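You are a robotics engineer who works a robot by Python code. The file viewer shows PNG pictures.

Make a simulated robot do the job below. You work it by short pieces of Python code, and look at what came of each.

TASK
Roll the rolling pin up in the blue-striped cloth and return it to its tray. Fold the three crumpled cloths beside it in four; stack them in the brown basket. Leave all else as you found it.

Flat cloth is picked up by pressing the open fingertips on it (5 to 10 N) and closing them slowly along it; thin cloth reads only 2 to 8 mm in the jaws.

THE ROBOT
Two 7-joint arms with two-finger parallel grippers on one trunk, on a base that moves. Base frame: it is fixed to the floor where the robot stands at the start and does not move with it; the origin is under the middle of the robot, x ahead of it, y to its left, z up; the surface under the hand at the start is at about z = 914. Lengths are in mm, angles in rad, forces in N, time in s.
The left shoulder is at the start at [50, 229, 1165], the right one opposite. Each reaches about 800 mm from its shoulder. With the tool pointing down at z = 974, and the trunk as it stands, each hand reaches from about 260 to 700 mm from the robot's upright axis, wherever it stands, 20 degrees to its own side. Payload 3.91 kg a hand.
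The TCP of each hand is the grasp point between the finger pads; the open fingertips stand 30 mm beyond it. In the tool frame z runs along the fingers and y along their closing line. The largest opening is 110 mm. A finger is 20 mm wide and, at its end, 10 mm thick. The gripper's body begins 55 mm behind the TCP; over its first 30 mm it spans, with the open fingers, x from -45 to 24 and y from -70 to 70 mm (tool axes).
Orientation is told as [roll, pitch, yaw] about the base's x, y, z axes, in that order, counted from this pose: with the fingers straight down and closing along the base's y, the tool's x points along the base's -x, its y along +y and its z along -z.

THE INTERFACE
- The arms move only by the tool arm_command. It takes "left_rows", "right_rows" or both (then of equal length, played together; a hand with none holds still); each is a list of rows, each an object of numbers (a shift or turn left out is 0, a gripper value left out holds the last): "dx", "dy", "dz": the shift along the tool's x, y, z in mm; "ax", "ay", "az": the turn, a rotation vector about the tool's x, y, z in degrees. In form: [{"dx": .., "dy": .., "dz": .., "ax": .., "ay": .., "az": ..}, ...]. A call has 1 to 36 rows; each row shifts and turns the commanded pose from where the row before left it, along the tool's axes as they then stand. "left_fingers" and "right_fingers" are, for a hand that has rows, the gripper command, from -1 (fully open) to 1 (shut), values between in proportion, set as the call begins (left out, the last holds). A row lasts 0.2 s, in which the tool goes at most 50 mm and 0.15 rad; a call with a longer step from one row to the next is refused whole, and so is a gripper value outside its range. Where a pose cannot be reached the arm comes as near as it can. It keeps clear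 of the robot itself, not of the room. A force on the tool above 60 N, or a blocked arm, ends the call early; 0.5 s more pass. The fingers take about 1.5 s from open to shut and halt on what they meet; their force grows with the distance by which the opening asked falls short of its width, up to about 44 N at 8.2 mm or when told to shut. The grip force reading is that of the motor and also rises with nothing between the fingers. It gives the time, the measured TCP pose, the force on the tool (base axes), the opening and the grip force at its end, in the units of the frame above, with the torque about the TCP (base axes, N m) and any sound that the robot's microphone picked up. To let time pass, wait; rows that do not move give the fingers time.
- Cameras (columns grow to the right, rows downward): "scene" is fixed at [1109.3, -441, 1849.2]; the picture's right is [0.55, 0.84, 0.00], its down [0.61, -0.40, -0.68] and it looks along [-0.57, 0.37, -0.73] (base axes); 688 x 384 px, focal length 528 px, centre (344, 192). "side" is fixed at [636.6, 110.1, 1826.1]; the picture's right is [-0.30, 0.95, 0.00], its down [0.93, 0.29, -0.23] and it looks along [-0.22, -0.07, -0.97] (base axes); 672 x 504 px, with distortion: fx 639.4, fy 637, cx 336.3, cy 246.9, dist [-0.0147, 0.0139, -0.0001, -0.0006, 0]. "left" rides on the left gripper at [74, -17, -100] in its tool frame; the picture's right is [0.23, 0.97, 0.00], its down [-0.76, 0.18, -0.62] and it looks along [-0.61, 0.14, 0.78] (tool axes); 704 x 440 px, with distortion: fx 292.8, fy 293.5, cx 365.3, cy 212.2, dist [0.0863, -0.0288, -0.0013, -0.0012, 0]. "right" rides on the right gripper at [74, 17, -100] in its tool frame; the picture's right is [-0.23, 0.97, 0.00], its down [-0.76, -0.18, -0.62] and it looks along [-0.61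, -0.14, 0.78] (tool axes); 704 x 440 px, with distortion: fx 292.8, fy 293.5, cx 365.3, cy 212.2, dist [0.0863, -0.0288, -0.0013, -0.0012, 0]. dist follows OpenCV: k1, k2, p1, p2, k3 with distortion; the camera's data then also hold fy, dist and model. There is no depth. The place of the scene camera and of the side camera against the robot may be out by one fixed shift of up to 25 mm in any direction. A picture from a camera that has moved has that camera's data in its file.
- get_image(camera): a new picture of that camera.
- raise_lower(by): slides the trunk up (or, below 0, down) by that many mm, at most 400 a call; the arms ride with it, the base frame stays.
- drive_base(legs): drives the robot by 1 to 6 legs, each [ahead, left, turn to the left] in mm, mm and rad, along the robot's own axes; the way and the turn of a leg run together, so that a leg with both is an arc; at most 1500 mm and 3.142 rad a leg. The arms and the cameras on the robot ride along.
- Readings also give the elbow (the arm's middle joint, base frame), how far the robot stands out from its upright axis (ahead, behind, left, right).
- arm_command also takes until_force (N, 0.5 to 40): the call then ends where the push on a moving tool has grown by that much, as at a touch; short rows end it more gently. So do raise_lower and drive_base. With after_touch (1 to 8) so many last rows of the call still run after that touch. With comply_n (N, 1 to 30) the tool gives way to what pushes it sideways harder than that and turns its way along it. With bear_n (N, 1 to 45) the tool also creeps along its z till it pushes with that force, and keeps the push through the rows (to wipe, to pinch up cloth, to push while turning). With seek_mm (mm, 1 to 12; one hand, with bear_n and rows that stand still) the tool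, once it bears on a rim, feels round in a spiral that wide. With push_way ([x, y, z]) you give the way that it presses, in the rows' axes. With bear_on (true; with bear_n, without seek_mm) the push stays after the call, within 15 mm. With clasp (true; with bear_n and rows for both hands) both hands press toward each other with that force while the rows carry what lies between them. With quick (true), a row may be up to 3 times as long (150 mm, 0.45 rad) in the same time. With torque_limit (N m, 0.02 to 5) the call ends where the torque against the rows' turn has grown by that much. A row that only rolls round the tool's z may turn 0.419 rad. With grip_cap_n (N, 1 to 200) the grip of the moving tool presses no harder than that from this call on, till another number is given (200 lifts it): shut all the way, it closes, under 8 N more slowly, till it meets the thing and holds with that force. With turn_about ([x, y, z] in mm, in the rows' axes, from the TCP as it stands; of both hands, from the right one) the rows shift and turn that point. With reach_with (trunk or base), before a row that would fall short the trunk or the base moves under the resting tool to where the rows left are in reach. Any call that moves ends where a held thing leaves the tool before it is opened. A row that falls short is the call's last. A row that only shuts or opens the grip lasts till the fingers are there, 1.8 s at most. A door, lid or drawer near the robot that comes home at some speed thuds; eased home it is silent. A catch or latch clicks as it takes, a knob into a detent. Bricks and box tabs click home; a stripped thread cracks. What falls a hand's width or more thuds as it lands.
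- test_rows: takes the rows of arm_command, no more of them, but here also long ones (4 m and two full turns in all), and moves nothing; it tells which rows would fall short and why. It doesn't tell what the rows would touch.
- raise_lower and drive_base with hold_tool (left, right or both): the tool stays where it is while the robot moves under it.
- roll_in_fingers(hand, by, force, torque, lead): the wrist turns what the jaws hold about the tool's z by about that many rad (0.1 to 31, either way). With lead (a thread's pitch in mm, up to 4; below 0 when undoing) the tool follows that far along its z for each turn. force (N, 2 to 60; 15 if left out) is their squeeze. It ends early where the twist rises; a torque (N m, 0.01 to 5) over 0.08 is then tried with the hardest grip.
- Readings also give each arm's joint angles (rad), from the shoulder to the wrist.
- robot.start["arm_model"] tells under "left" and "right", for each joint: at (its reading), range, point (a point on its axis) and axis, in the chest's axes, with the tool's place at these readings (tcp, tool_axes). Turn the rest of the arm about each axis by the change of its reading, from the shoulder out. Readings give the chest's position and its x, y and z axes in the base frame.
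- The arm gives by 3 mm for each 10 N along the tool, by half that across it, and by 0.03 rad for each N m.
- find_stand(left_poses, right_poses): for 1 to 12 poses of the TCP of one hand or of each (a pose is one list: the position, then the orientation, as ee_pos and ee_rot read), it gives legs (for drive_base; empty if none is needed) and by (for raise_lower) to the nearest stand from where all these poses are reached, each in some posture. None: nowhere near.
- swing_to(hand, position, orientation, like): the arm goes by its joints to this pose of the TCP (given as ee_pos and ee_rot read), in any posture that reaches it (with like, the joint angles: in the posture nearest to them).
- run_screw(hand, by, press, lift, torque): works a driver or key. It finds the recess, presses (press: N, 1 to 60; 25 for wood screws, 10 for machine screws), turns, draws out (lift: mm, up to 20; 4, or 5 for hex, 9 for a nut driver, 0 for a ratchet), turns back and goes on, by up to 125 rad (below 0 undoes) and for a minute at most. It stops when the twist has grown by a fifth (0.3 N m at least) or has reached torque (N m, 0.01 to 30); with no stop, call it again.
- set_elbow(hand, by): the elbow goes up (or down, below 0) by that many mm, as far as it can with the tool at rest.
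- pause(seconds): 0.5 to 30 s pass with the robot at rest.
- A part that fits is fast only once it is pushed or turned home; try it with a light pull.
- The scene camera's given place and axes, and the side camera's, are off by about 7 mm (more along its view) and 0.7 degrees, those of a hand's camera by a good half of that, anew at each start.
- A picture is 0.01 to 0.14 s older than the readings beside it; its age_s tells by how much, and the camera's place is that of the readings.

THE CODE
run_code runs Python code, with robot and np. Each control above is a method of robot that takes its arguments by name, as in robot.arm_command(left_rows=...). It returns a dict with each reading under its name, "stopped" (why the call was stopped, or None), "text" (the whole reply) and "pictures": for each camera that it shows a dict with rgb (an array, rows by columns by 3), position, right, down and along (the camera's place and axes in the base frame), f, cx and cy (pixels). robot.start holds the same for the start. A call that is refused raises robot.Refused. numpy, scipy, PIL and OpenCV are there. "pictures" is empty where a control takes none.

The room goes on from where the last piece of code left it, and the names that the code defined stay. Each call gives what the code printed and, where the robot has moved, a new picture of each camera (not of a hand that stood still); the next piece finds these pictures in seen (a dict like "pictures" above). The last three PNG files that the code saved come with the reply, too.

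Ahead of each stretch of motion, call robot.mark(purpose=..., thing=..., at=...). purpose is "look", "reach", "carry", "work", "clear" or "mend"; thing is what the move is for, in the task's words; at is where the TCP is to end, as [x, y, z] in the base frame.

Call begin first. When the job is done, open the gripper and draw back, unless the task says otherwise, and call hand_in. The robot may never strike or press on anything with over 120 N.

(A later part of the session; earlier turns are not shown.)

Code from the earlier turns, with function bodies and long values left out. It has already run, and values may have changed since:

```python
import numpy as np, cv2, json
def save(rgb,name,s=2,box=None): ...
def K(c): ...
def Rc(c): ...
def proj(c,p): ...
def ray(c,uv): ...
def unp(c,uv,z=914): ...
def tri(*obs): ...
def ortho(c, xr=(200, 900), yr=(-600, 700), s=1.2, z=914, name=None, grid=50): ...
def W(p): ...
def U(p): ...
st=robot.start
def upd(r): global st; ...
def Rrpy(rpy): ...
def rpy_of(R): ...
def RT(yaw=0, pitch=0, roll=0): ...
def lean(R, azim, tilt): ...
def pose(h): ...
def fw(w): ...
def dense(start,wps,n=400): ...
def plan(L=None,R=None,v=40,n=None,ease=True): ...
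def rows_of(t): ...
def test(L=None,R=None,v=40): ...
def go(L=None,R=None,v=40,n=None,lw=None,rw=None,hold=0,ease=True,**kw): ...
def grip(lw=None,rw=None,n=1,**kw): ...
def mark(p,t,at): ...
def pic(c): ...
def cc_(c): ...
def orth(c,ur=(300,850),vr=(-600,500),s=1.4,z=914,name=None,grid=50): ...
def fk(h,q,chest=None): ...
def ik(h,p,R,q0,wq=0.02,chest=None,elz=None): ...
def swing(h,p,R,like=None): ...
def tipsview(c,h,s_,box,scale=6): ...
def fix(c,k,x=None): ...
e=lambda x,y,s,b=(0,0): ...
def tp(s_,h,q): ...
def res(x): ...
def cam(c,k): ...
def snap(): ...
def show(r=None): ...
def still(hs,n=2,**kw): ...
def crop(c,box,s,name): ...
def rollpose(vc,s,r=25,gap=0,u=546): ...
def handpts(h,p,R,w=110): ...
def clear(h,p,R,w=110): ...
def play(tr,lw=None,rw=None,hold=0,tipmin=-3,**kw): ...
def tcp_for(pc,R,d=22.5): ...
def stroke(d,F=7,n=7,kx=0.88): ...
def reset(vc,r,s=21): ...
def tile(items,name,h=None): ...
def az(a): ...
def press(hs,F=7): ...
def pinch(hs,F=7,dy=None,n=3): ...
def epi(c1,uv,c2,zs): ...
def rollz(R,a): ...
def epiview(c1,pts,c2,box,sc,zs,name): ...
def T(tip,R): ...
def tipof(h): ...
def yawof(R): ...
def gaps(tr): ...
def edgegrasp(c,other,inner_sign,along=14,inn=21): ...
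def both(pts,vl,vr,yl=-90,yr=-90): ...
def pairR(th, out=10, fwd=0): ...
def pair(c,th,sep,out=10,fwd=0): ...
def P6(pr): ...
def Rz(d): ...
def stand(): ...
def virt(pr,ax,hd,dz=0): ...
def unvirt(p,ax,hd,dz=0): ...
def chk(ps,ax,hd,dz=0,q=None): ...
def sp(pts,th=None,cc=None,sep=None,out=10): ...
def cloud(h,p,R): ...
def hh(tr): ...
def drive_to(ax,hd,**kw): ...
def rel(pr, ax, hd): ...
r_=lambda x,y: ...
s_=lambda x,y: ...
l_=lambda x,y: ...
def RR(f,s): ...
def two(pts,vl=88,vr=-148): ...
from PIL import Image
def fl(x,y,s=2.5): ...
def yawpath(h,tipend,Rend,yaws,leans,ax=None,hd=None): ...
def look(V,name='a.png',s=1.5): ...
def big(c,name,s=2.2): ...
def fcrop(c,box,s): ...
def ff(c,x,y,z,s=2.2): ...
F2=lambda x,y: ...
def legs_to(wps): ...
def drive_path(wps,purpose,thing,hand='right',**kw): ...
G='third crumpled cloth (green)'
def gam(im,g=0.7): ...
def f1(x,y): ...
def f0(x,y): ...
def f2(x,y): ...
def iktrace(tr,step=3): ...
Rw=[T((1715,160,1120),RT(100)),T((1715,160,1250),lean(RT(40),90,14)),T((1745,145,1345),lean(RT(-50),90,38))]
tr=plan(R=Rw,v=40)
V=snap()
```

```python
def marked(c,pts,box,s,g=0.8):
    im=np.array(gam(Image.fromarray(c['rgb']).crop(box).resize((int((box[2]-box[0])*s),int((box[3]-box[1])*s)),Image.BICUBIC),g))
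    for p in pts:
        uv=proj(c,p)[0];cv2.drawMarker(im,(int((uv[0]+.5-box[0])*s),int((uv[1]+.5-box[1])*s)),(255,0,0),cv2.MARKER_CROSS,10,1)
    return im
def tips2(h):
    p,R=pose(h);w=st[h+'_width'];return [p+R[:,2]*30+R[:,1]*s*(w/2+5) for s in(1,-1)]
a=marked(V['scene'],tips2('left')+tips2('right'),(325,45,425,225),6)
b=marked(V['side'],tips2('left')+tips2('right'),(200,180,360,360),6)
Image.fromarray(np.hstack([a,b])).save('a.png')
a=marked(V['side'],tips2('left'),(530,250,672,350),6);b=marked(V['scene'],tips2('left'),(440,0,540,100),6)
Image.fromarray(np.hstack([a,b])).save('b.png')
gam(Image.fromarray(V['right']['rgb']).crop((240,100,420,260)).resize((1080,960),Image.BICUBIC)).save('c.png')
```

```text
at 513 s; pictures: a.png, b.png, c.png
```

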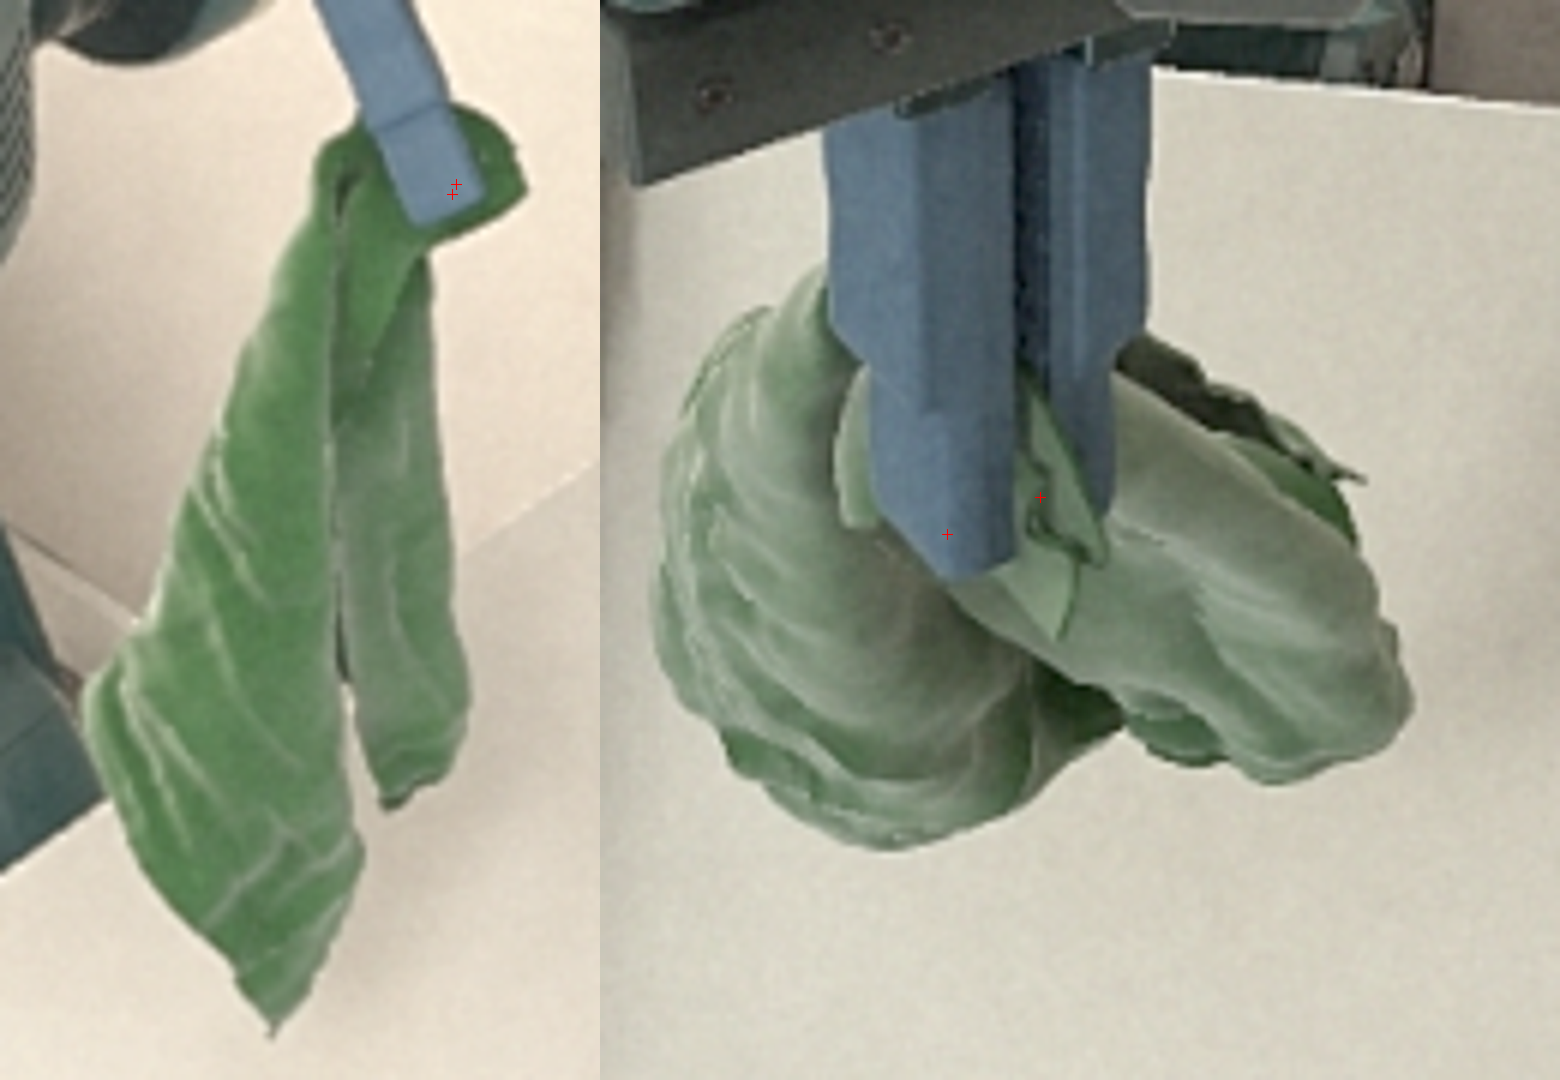

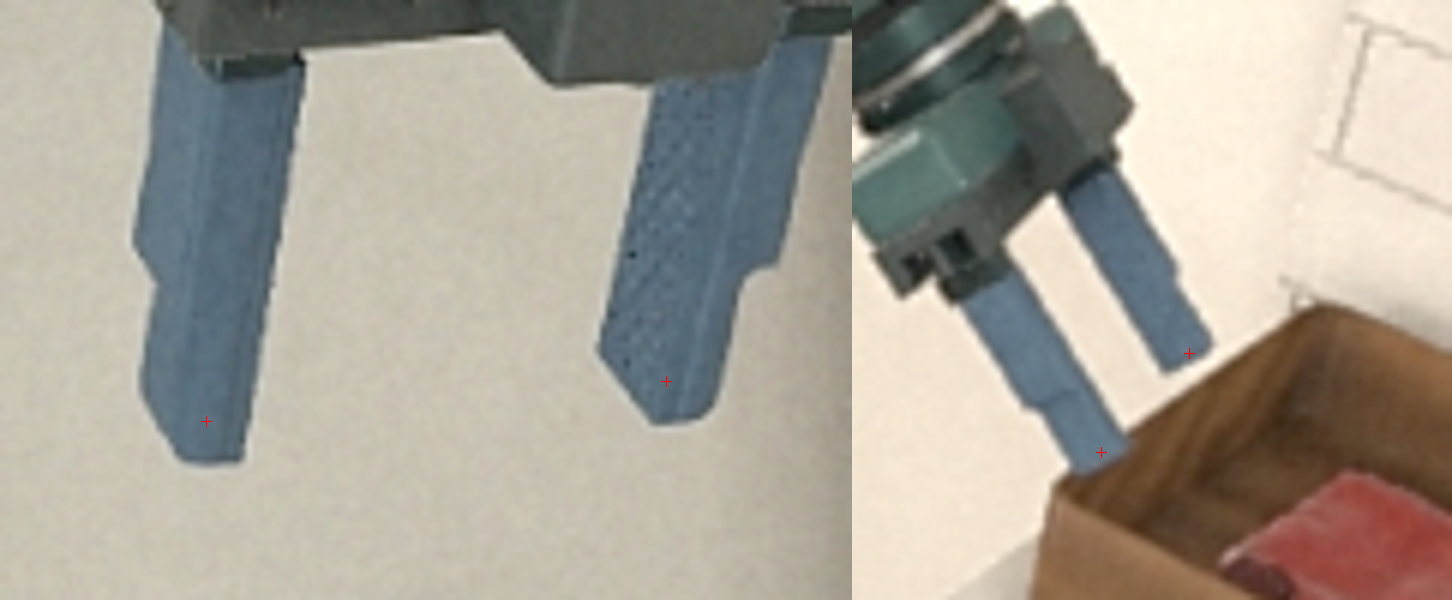

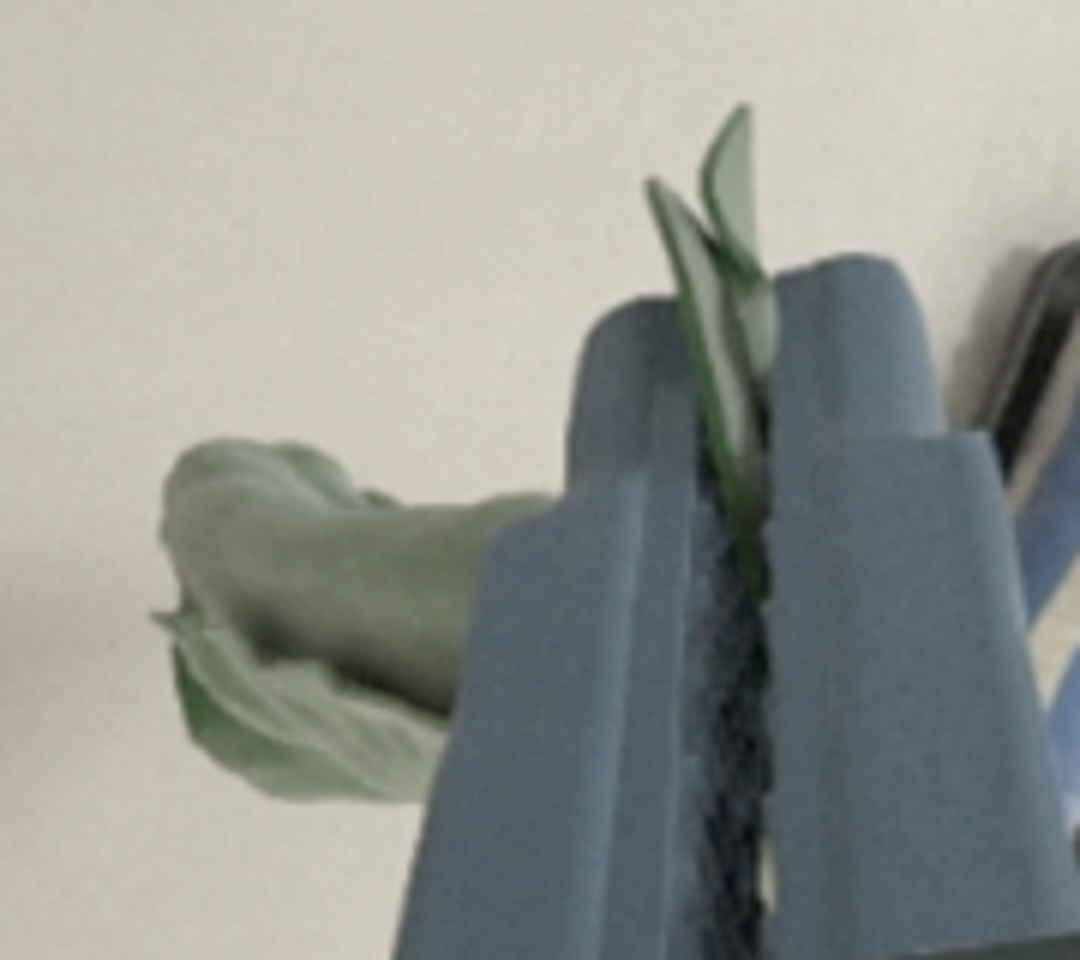

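```python
sd=lambda x,y:e(x-600,y,6,(200,180)); sn=lambda x,y:e(x,y,6,(325,45)); rr_=lambda x,y:e(x,y,6,(240,100))
print('corner?',tri((V['side'],sd(1365,480)),(V['right'],rr_(152,613))))
print('lobe tip',tri((V['side'],sd(1410,700)),(V['scene'],sn(470,700)),(V['right'],rr_(180,460))))
print('lobe low',tri((V['side'],sd(1190,762)),(V['scene'],sn(388,808))),tri((V['right'],rr_(378,495)),(V['scene'],sn(388,808))))
for nm,q in [('C',sn(272,1036)),('side L',sn(85,705)),('side R',sn(362,855))]:
    print(nm,[ (z,unp(V['scene'],[q],z)[0].round()) for z in (980,1010,1040,1070,1100,1130)])
print(tipof('right'))
epiview(V['scene'],[sn(272,1036),sn(388,808),sn(85,705),sn(362,855)],V['side'],(190,190,370,350),6,range(960,1200,10),'a.png')
epiview(V['side'],[sd(1365,480)],V['scene'],(325,45,425,225),6,range(960,1300,10),'b.png')
```

```text
corner? (array([ 510.2,  -36.8, 1203.2]), [0.2, 0.2])
lobe tip (array([ 535. ,  -26.8, 1110.3]), [3.8, 2.6, 1.6])
lobe low (array([ 543.4,  -68.6, 1091.9]), [1.8, 1.8]) (array([ 544.5,  -67.7, 1092.5]), [3.3, 3.3])
C [(980, array([521., -98., 980.])), (1010, array([ 538., -117., 1010.])), (1040, array([ 555., -136., 1040.])), (1070, array([ 572., -155., 1070.])), (1100, array([ 589., -174., 1100.])), (1130, array([ 605., -193., 1130.]))]
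side L [(980, array([352., -28., 980.])), (1010, array([ 374.,  -50., 1010.])), (1040, array([ 397.,  -71., 1040.])), (1070, array([ 420.,  -93., 1070.])), (1100, array([ 442., -114., 1100.])), (1130, array([ 465., -135., 1130.]))]
side R [(980, array([483.,  -9., 980.])), (1010, array([ 501.,  -31., 1010.])), (1040, array([ 519.,  -53., 1040.])), (1070, array([ 537.,  -75., 1070.])), (1100, array([ 555.,  -97., 1100.])), (1130, array([ 573., -119., 1130.]))]
[ 550.37184637  -76.94499074 1345.01345971]
at 513 s; pictures: a.png, b.png
```

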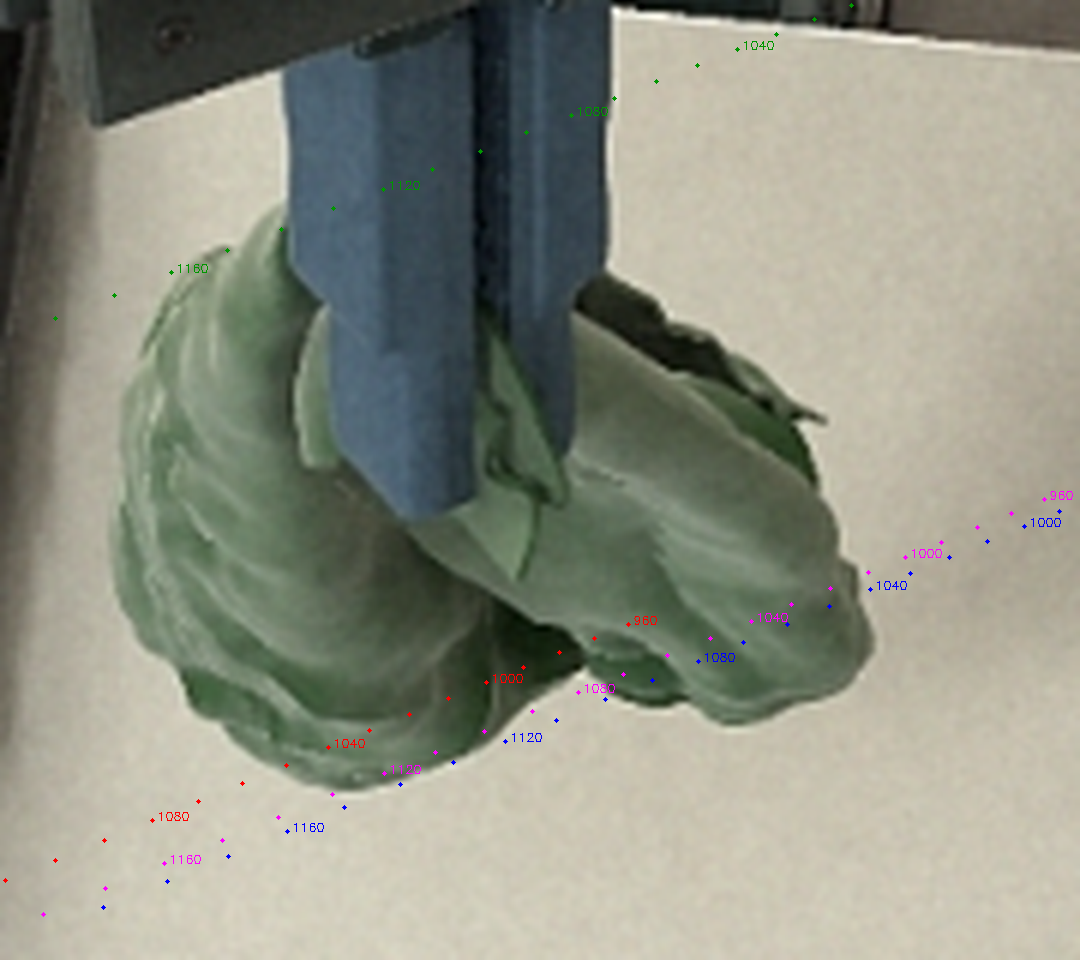

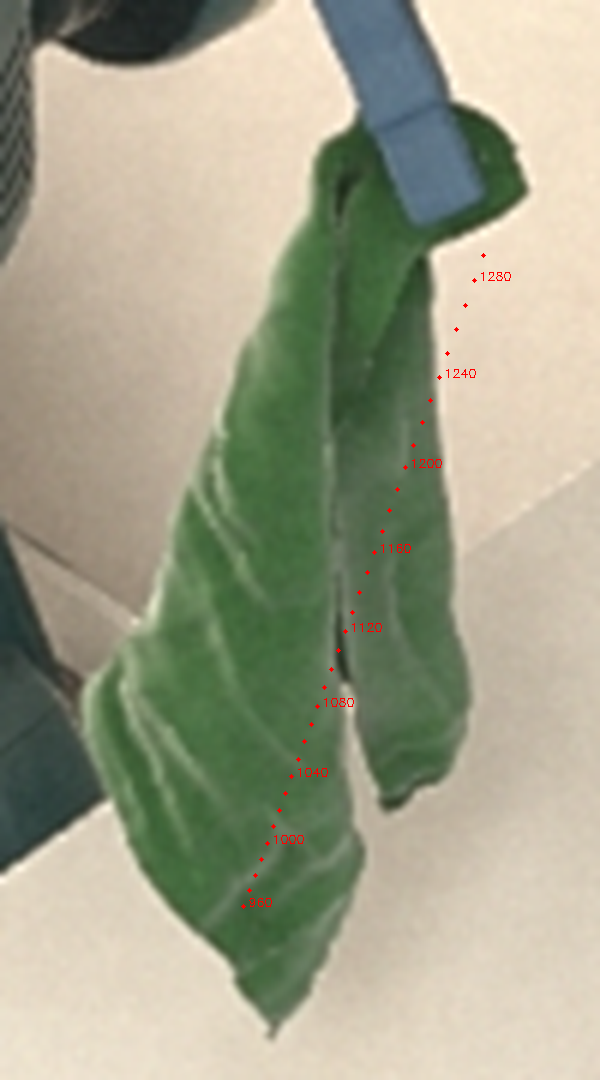

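```python
Lw=[T((535,190,1180),lean(RT(-45),-45,48)),T((525,95,1140),lean(RT(-85),-85,62))]
tr=plan(L=Lw);iktrace(tr);r=test(L=Lw)
tr2={'left':tr['left'],'right':[pose('right')]*len(tr['left'])};print(hh(tr2))
if 'every row' in r['text']:
    mark('reach',G,Lw[-1][0]);play(tr,lw=50);show()
V=snap();GH2=V
gam(fcrop(V['left'],(200,130,520,440),3.6),0.8).save('a.png')
```

```text
0 | [ 2.29  0.9  -1.65  2.09  1.44 -1.6   1.32] 0.0 0.0 el[ 269.  467. 1303.] p[ 517.  226. 1236.]
3 | [ 2.25  1.01 -1.62  2.13  1.46 -1.44  1.08] 0.0 0.0 el[ 253.  489. 1280.] p[ 517.  225. 1230.]
6 | [ 2.17  1.13 -1.58  2.13  1.58 -1.22  0.69] 0.0 0.0 el[ 235.  508. 1251.] p[ 518.  218. 1218.]
9 | [ 2.05  1.19 -1.55  2.07  1.79 -1.07  0.23] 0.0 0.0 el[ 229.  516. 1229.] p[ 519.  208. 1203.]
12 | [ 1.88  1.19 -1.49  2.    2.06 -0.96 -0.24] 0.0 0.0 el[ 238.  516. 1209.] p[ 520.  186. 1186.]
15 | [ 1.67  1.07 -1.4   1.89  2.3  -0.93 -0.67] 0.0 0.0 el[ 275.  500. 1187.] p[ 522.  141. 1163.]
17 | [ 1.6   1.   -1.36  1.84  2.38 -0.96 -0.83] 0.0 0.0 el[ 294.  489. 1176.] p[ 523.  121. 1154.]
every row is in reach
[166, 167, 171, 176, 182, 189, 195, 201, 206, 211, 217, 222, 225, 228, 230, 231, 233, 234]
l [ 522.2  120.7 1154.8] rpy [  0.5 -62.  -85.5] F [-0.1  0.9  0.6] w 51.7 g 0.1 el [ 292.  489. 1184.] q [ 1.64  1.01 -1.42  1.84  2.41 -0.94 -0.85]
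r [ 531.9  -77.6 1368.6] rpy [  26.9   28.2 -131.7] F [-0.1 -0.1 -0.7] w 3.6 g 23.2 el [ 286. -331. 1413.] q [ 2.59  0.42 -1.77  1.49 -1.25  1.55  0.33]
 t 517.5 chest [  73.    3. 1167.] ['stops so far: 1, the hardest at 68 N']
at 518 s; pictures: scene, left, side, a.png
```

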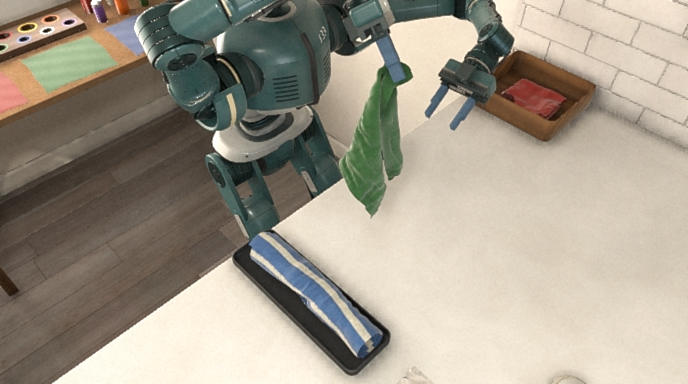

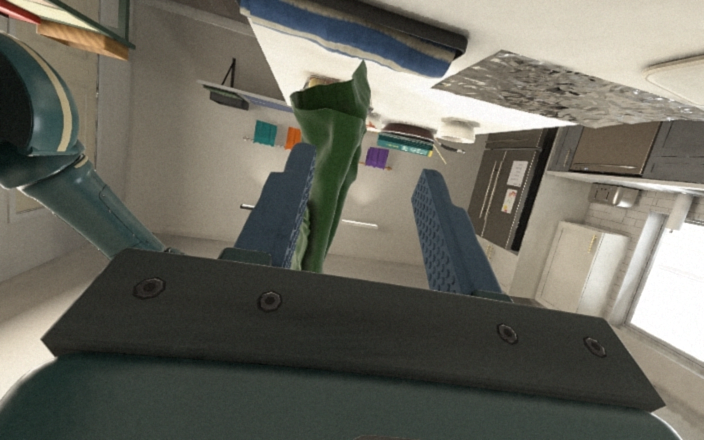

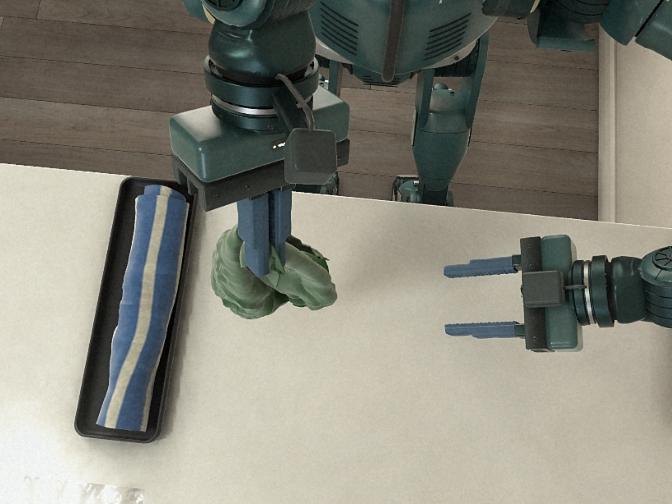

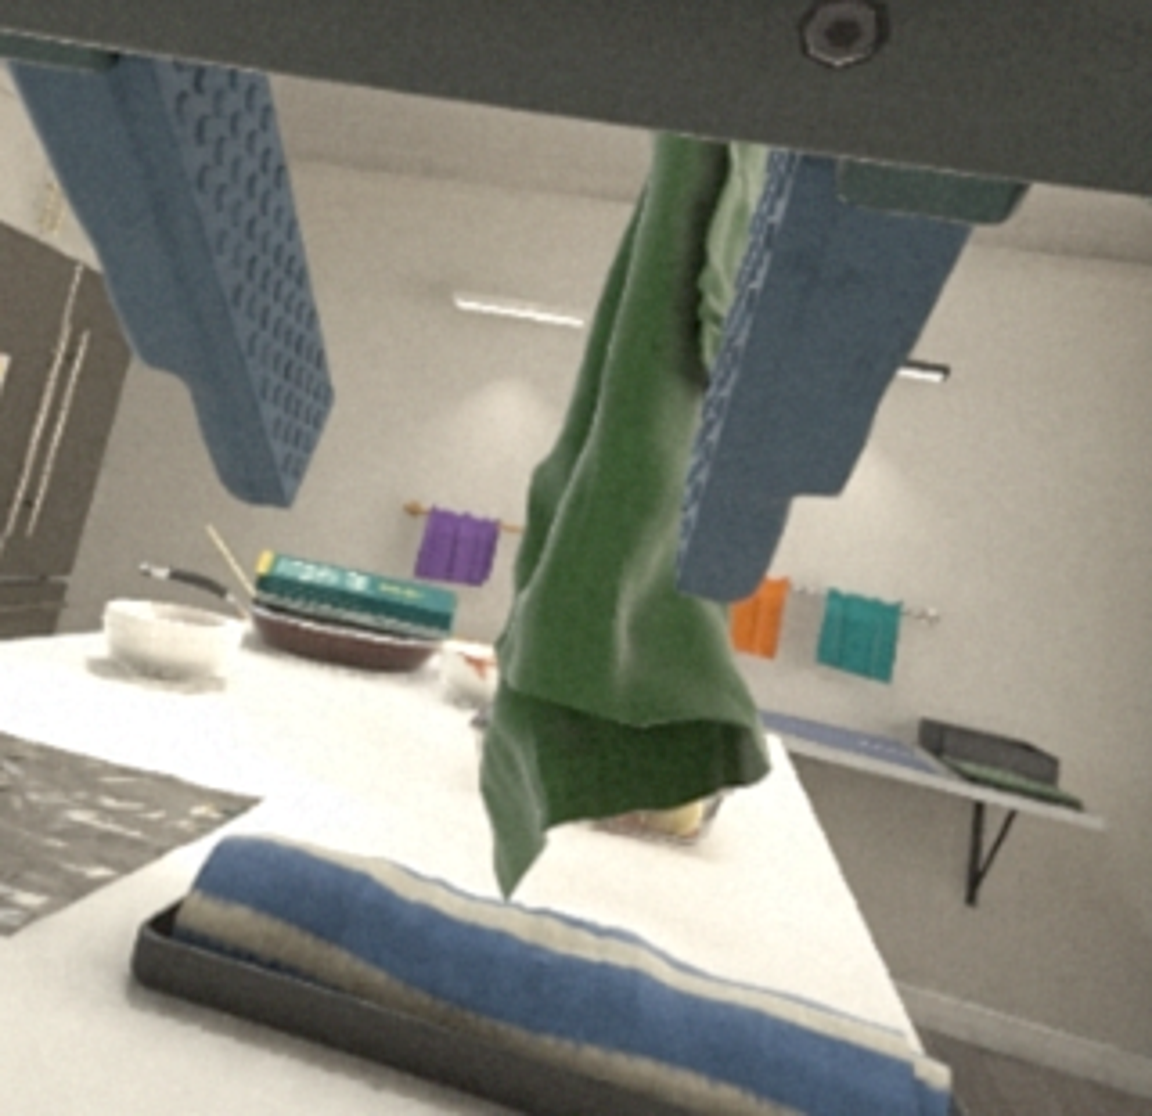

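```python
def avg(k,n=6):
    cs=[cam(pic(k),k) for i in range(n)];c=dict(cs[-1]);c['rgb']=np.mean([x['rgb'] for x in cs],0).round().astype(np.uint8);return c
A_={k:avg(k) for k in('scene','side','left','right')}
a=marked(A_['scene'],[],(365,140,415,200),14,0.7);b=marked(A_['side'],[],(275,255,345,315),14,0.7)
Image.fromarray(np.hstack([a,b])).save('a.png')
gam(fcrop(A_['left'],(320,260,430,390),9),0.55).save('b.png')
gam(fcrop(A_['left'],(340,160,430,280),9),0.6).save('c.png');print(A_['left']['position'])
```

```text
[ 493.23159789  239.62330705 1134.03153762]
at 518 s; pictures: a.png, b.png, c.png
```

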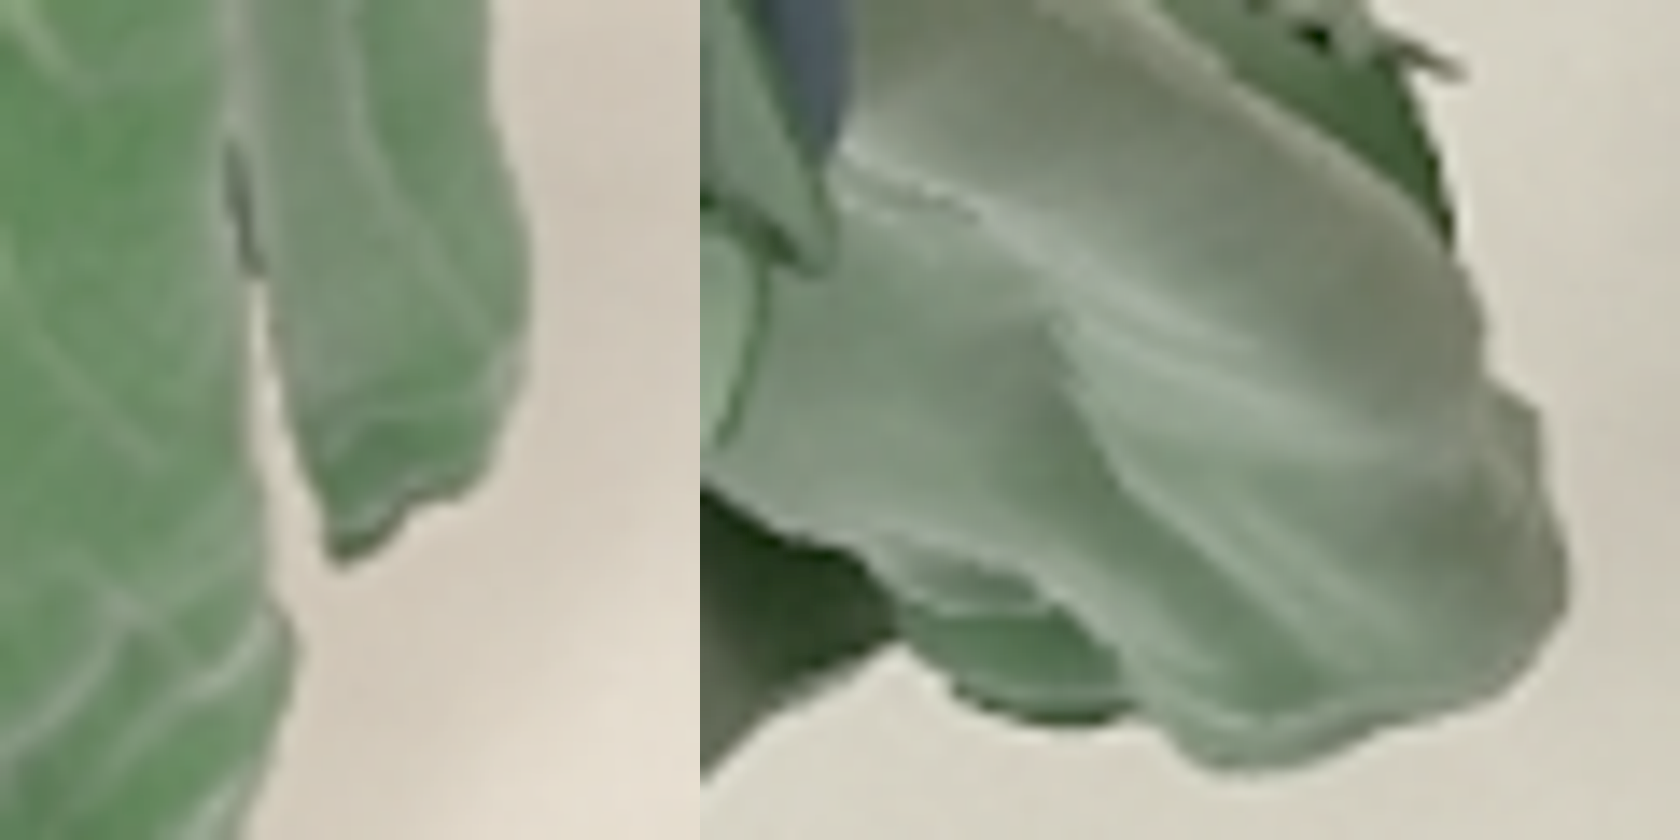

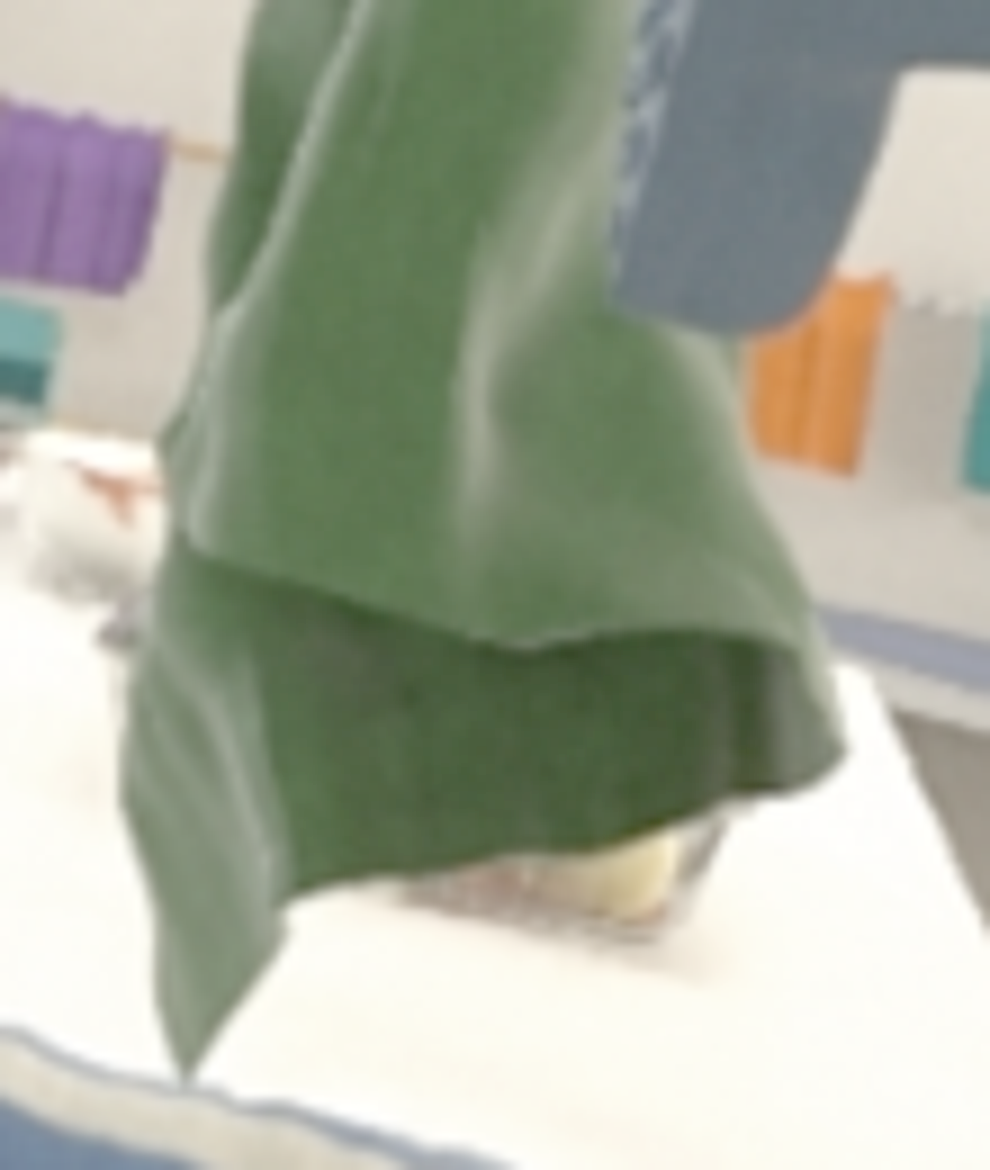

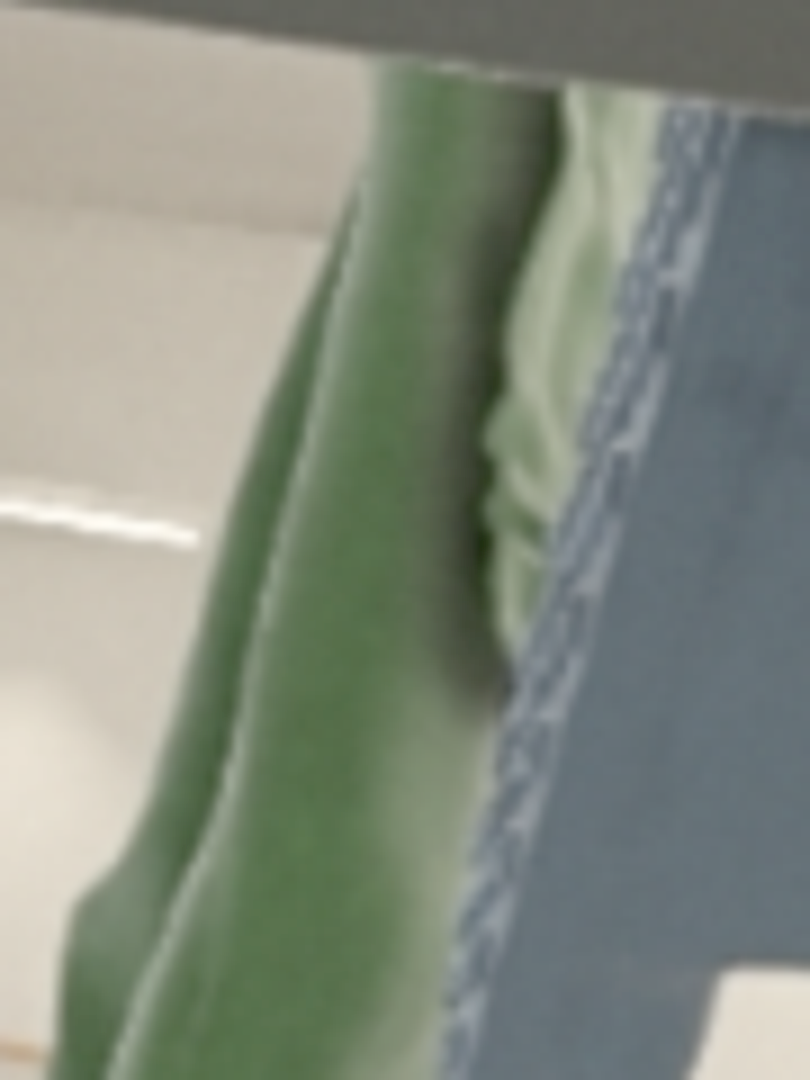

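```python
S_,N_,L_=A_['side'],A_['scene'],A_['left']
sd=lambda x,y:e(x-700,y,14,(275,255)); sn=lambda x,y:e(x,y,14,(365,140))
def lf(x,y): return (703-(x/9-.5+320),439-(y/9-.5+260))
print('C',tri((N_,e(272,1036,6,(325,45))),(L_,lf(188,1080))))
for q in [(955,690),(1080,725),(1140,710)]: print('D',q,tri((N_,sn(340,565)),(S_,sd(*q))))
print('front bottom',tri((N_,sn(470,492)),(S_,sd(1250,770)),(L_,lf(190,550))))
print('lobe tip',tri((S_,sd(1565,600)),(L_,lf(190,550))),tri((S_,sd(1540,410)),(L_,lf(520,650))),tri((N_,sn(525,350)),(L_,lf(190,550))),tri((N_,sn(525,350)),(L_,lf(520,650))))
epiview(L_,[lf(190,550),lf(350,600),lf(520,650),lf(700,630),lf(845,750)],S_,(230,220,350,330),9,range(1040,1130,2),'a.png')
epiview(N_,[sn(340,565),sn(410,505),sn(475,490),sn(525,350)],S_,(260,240,350,330),12,range(1060,1160,4),'b.png')
def flipview(c1,pts,zs,name):
    im=np.array(gam(fcrop(L_,(320,260,430,390),9),0.55));cols=[(255,0,0),(0,0,255),(0,150,0),(255,0,255),(0,200,200)]
    for q,col in zip(pts,cols):
        for z in zs:
            p=unp(c1,[q],z)[0];uv=proj(L_,p)[0];xy=(int((703-uv[0]+.5-320)*9),int((439-uv[1]+.5-260)*9));cv2.circle(im,xy,2,col,-1)
            if z%20==0: cv2.putText(im,str(z),(xy[0]+5,xy[1]),0,0.45,col,1)
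    Image.fromarray(im).save(name)
flipview(N_,[sn(340,565),sn(410,505),sn(475,490),sn(525,350)],range(1040,1160,4),'c.png')
```

```text
C (array([ 543.2, -126. , 1024.8]), [3.0, 3.0])
D (955, 690) (array([ 543.4,  -73.4, 1094.4]), [0.6, 0.6])
D (1080, 725) (array([ 541. ,  -65.3, 1085.3]), [2.7, 2.7])
D (1140, 710) (array([ 538.1,  -61. , 1080. ]), [3.1, 3.1])
front bottom (array([ 544.8,  -49.6, 1095.9]), [2.7, 2.2, 4.8])
lobe tip (array([ 533.5,  -24.6, 1101.2]), [2.6, 2.6]) (array([ 509.3,  -29.3, 1097.4]), [5.5, 5.5]) (array([ 536.5,  -26.4, 1100.4]), [0.2, 0.2]) (array([ 515.8,  -16.4, 1093.3]), [14.0, 14.0])
at 518 s; pictures: a.png, b.png, c.png
```

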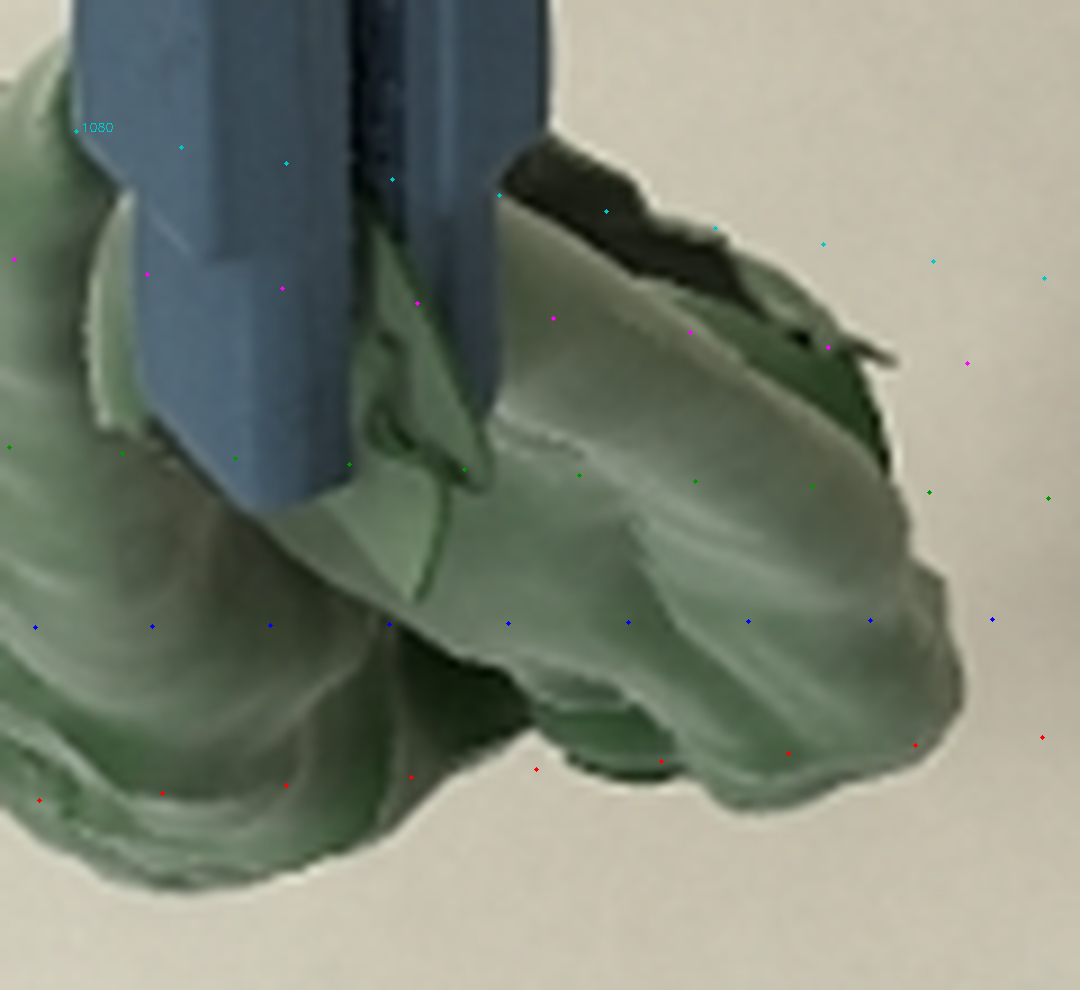

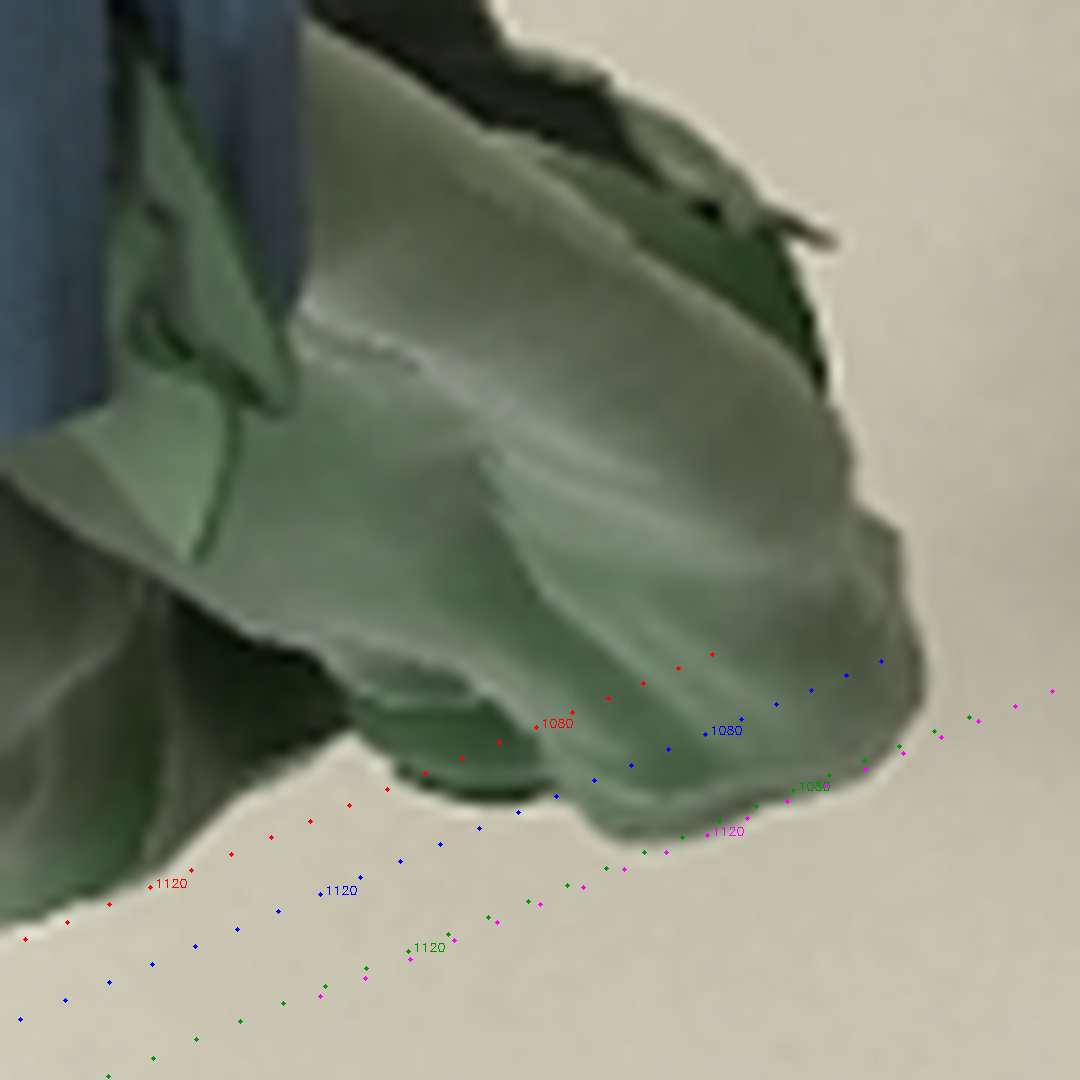

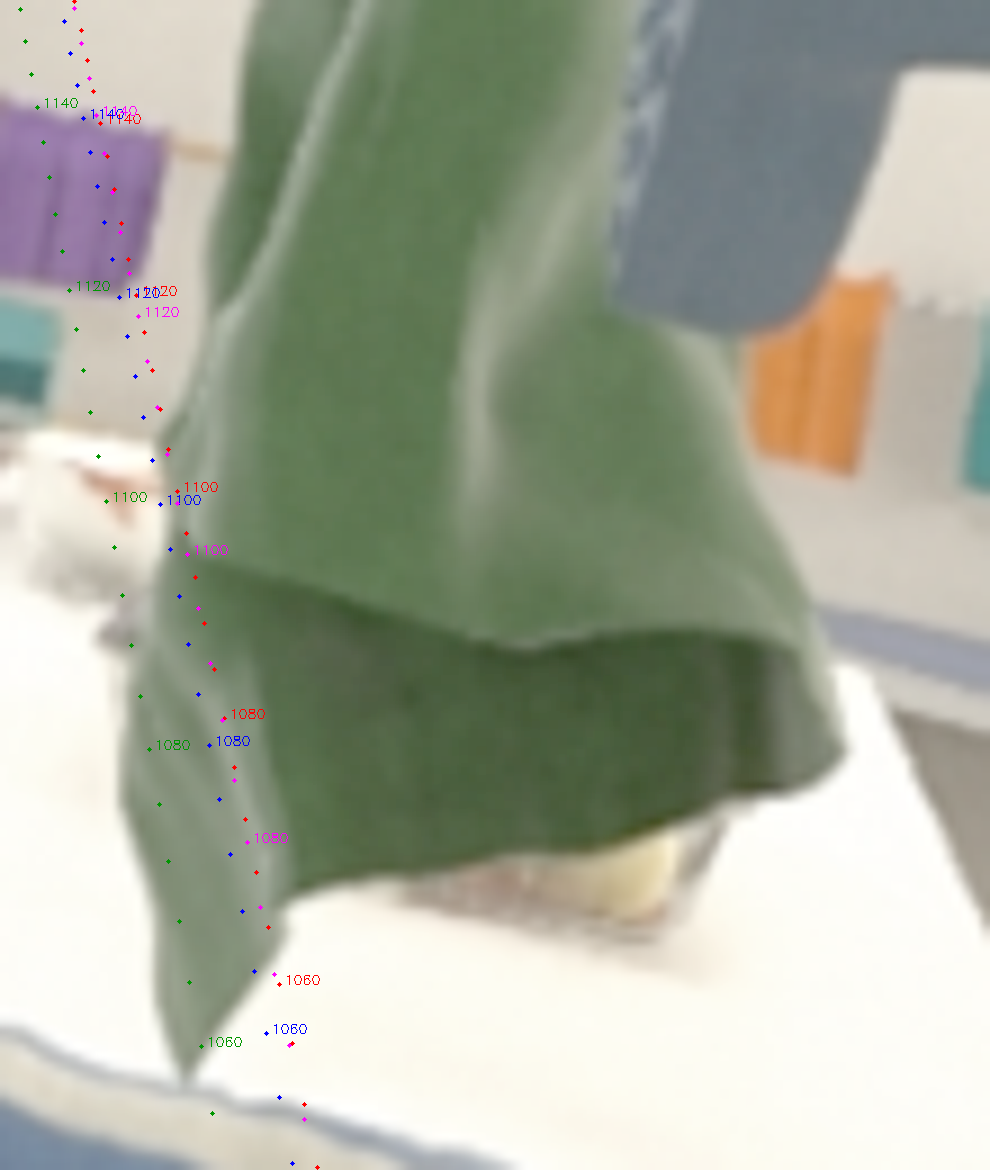

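```python
Rr=pose('right')[1]
R90=lean(RT(-50),90,30)
Rw=[T((545,50,1335),Rz(45)@Rr),T((530,195,1300),lean(RT(-50),90,34))]
Lw=[T((520,270,1130),lean(RT(-75),-80,40)),T((520,370,1090),lean(RT(-62),-75,16))]
trA=plan(Lw,Rw,36);iktrace(trA,4);print(hh(trA));test(Lw,Rw,36)
q=None
for p,Rx in [T((528,195,1232),R90),T((522,70,1110),lean(RT(-50),90,26)),T((510,-115,945),lean(RT(-50),90,18))]:
    print(ik('right',p,Rx,st['right_joint angles']),clear('right',p,Rx,4))
```

```text
0 | [ 1.65  1.01 -1.42  1.84  2.41 -0.94 -0.85] 0.0 0.0 el[ 293.  489. 1184.] p[ 522.  121. 1155.] | [ 2.59  0.42 -1.77  1.49 -1.25  1.55  0.33] 0.0 0.0 el[ 286. -331. 1413.] p[ 532.  -78. 1369.]
4 | [ 1.72  1.14 -1.44  1.79  2.37 -1.17 -0.82] 0.0 0.0 el[ 257.  510. 1192.] p[ 519.  199. 1154.] | [ 2.51  0.41 -1.67  1.47 -1.21  1.45  0.09] 0.0 0.0 el[ 305. -327. 1401.] p[ 532.  -35. 1367.]
8 | [ 1.81  1.21 -1.46  1.69  2.26 -1.42 -0.79] 0.0 0.0 el[ 235.  519. 1199.] p[ 517.  279. 1153.] | [ 2.37  0.34 -1.55  1.37 -1.13  1.36 -0.26] 0.0 0.0 el[ 338. -303. 1382.] p[ 532.   27. 1360.]
12 | [ 1.87  1.22 -1.5   1.62  2.11 -1.6  -0.72] 0.0 0.0 el[ 230.  520. 1206.] p[ 517.  337. 1144.] | [ 2.24  0.15 -1.44  1.14 -1.04  1.38 -0.67] 0.0 0.0 el[ 370. -246. 1361.] p[ 532.   96. 1347.]
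16 | [ 1.89  1.21 -1.56  1.6   1.94 -1.7  -0.65] 0.0 0.0 el[ 232.  519. 1208.] p[ 518.  375. 1121.] | [ 2.15 -0.15 -1.36  0.72 -0.97  1.52 -1.13] 0.0 0.0 el[ 377. -152. 1338.] p[ 530.  171. 1327.]
17 | [ 1.89  1.21 -1.56  1.6   1.92 -1.7  -0.64] 0.0 0.0 el[ 233.  519. 1208.] p[ 518.  378. 1119.] | [ 2.15 -0.2  -1.35  0.65 -0.96  1.55 -1.19] 0.0 0.0 el[ 375. -139. 1335.] p[ 530.  178. 1325.]
[233, 236, 242, 250, 257, 264, 270, 274, 277, 279, 279, 278, 275, 268, 252, 234, 218, 209]
every row is in reach
(array([ 2.05, -0.12, -1.41,  0.9 , -1.03,  1.45, -1.1 ]), 0.1, 0.0, array([ 396., -161., 1311.])) (np.float64(310.45583973597263), np.float64(351.3785930124716), np.float64(442.88683207109057), np.float64(453.02558883257666))
(array([ 1.9 ,  0.34, -1.55,  1.55, -1.12,  1.27, -1.02]), 0.0, 0.0, array([ 413., -303., 1263.])) (np.float64(189.3240867737843), np.float64(237.06139587745633), np.float64(320.9219733309644), np.float64(338.2346901858168))
(array([ 1.82,  0.81, -1.93,  1.91, -1.3 ,  1.08, -1.25]), 0.0, 0.0, array([ 354., -432., 1216.])) (np.float64(26.146469534629546), np.float64(86.78310941175118), np.float64(153.78254080826605), np.float64(184.73243358493391))
at 518 s; pictures: scene, side
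```

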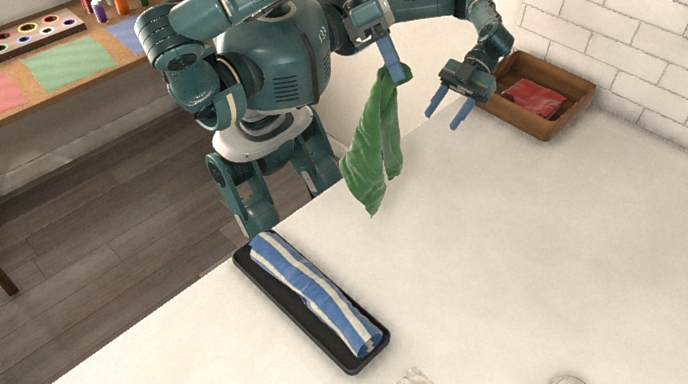

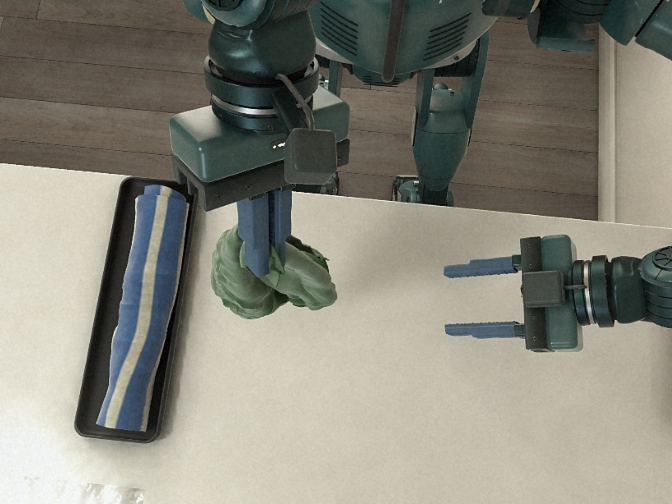

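```python
Rw=[T((540,45,1330),Rz(45)@Rr),T((518,180,1275),lean(RT(-50),90,34))]
Lw=[T((520,260,1130),lean(RT(-75),-80,40)),T((515,350,1085),lean(RT(-62),-75,18))]
trA=plan(Lw,Rw,34);print(min(hh(trA)))
mark('carry',G,Rw[-1][0]);play(trA,lw=32,hold=2);show()
V=snap()
tile([(V['scene'],(340,0,540,220),4),(V['side'],(380,160,620,380),4)],'a.png');gam(fcrop(V['left'],(100,130,604,440),2.6),0.8).save('b.png')
```

```text
205
l [ 512.4  359.3 1112.8] rpy [ -4.4 -17.4 -61. ] F [-0.1  0.3  0. ] w 31.7 g 0.1 el [ 229.  520. 1207.] q [ 1.9   1.22 -1.59  1.66  1.96 -1.65 -0.6 ]
r [ 517.1  162.4 1299.9] rpy [ 23.5  25.3 -44.7] F [-0.1  0.1 -0.3] w 3.6 g 22.3 el [ 390. -184. 1328.] q [ 2.11 -0.05 -1.38  0.95 -0.97  1.44 -1.08]
 t 521.6 chest [  73.    3. 1167.] ['stops so far: 1, the hardest at 68 N']
at 523 s; pictures: scene, right, left, side, a.png, b.png
```

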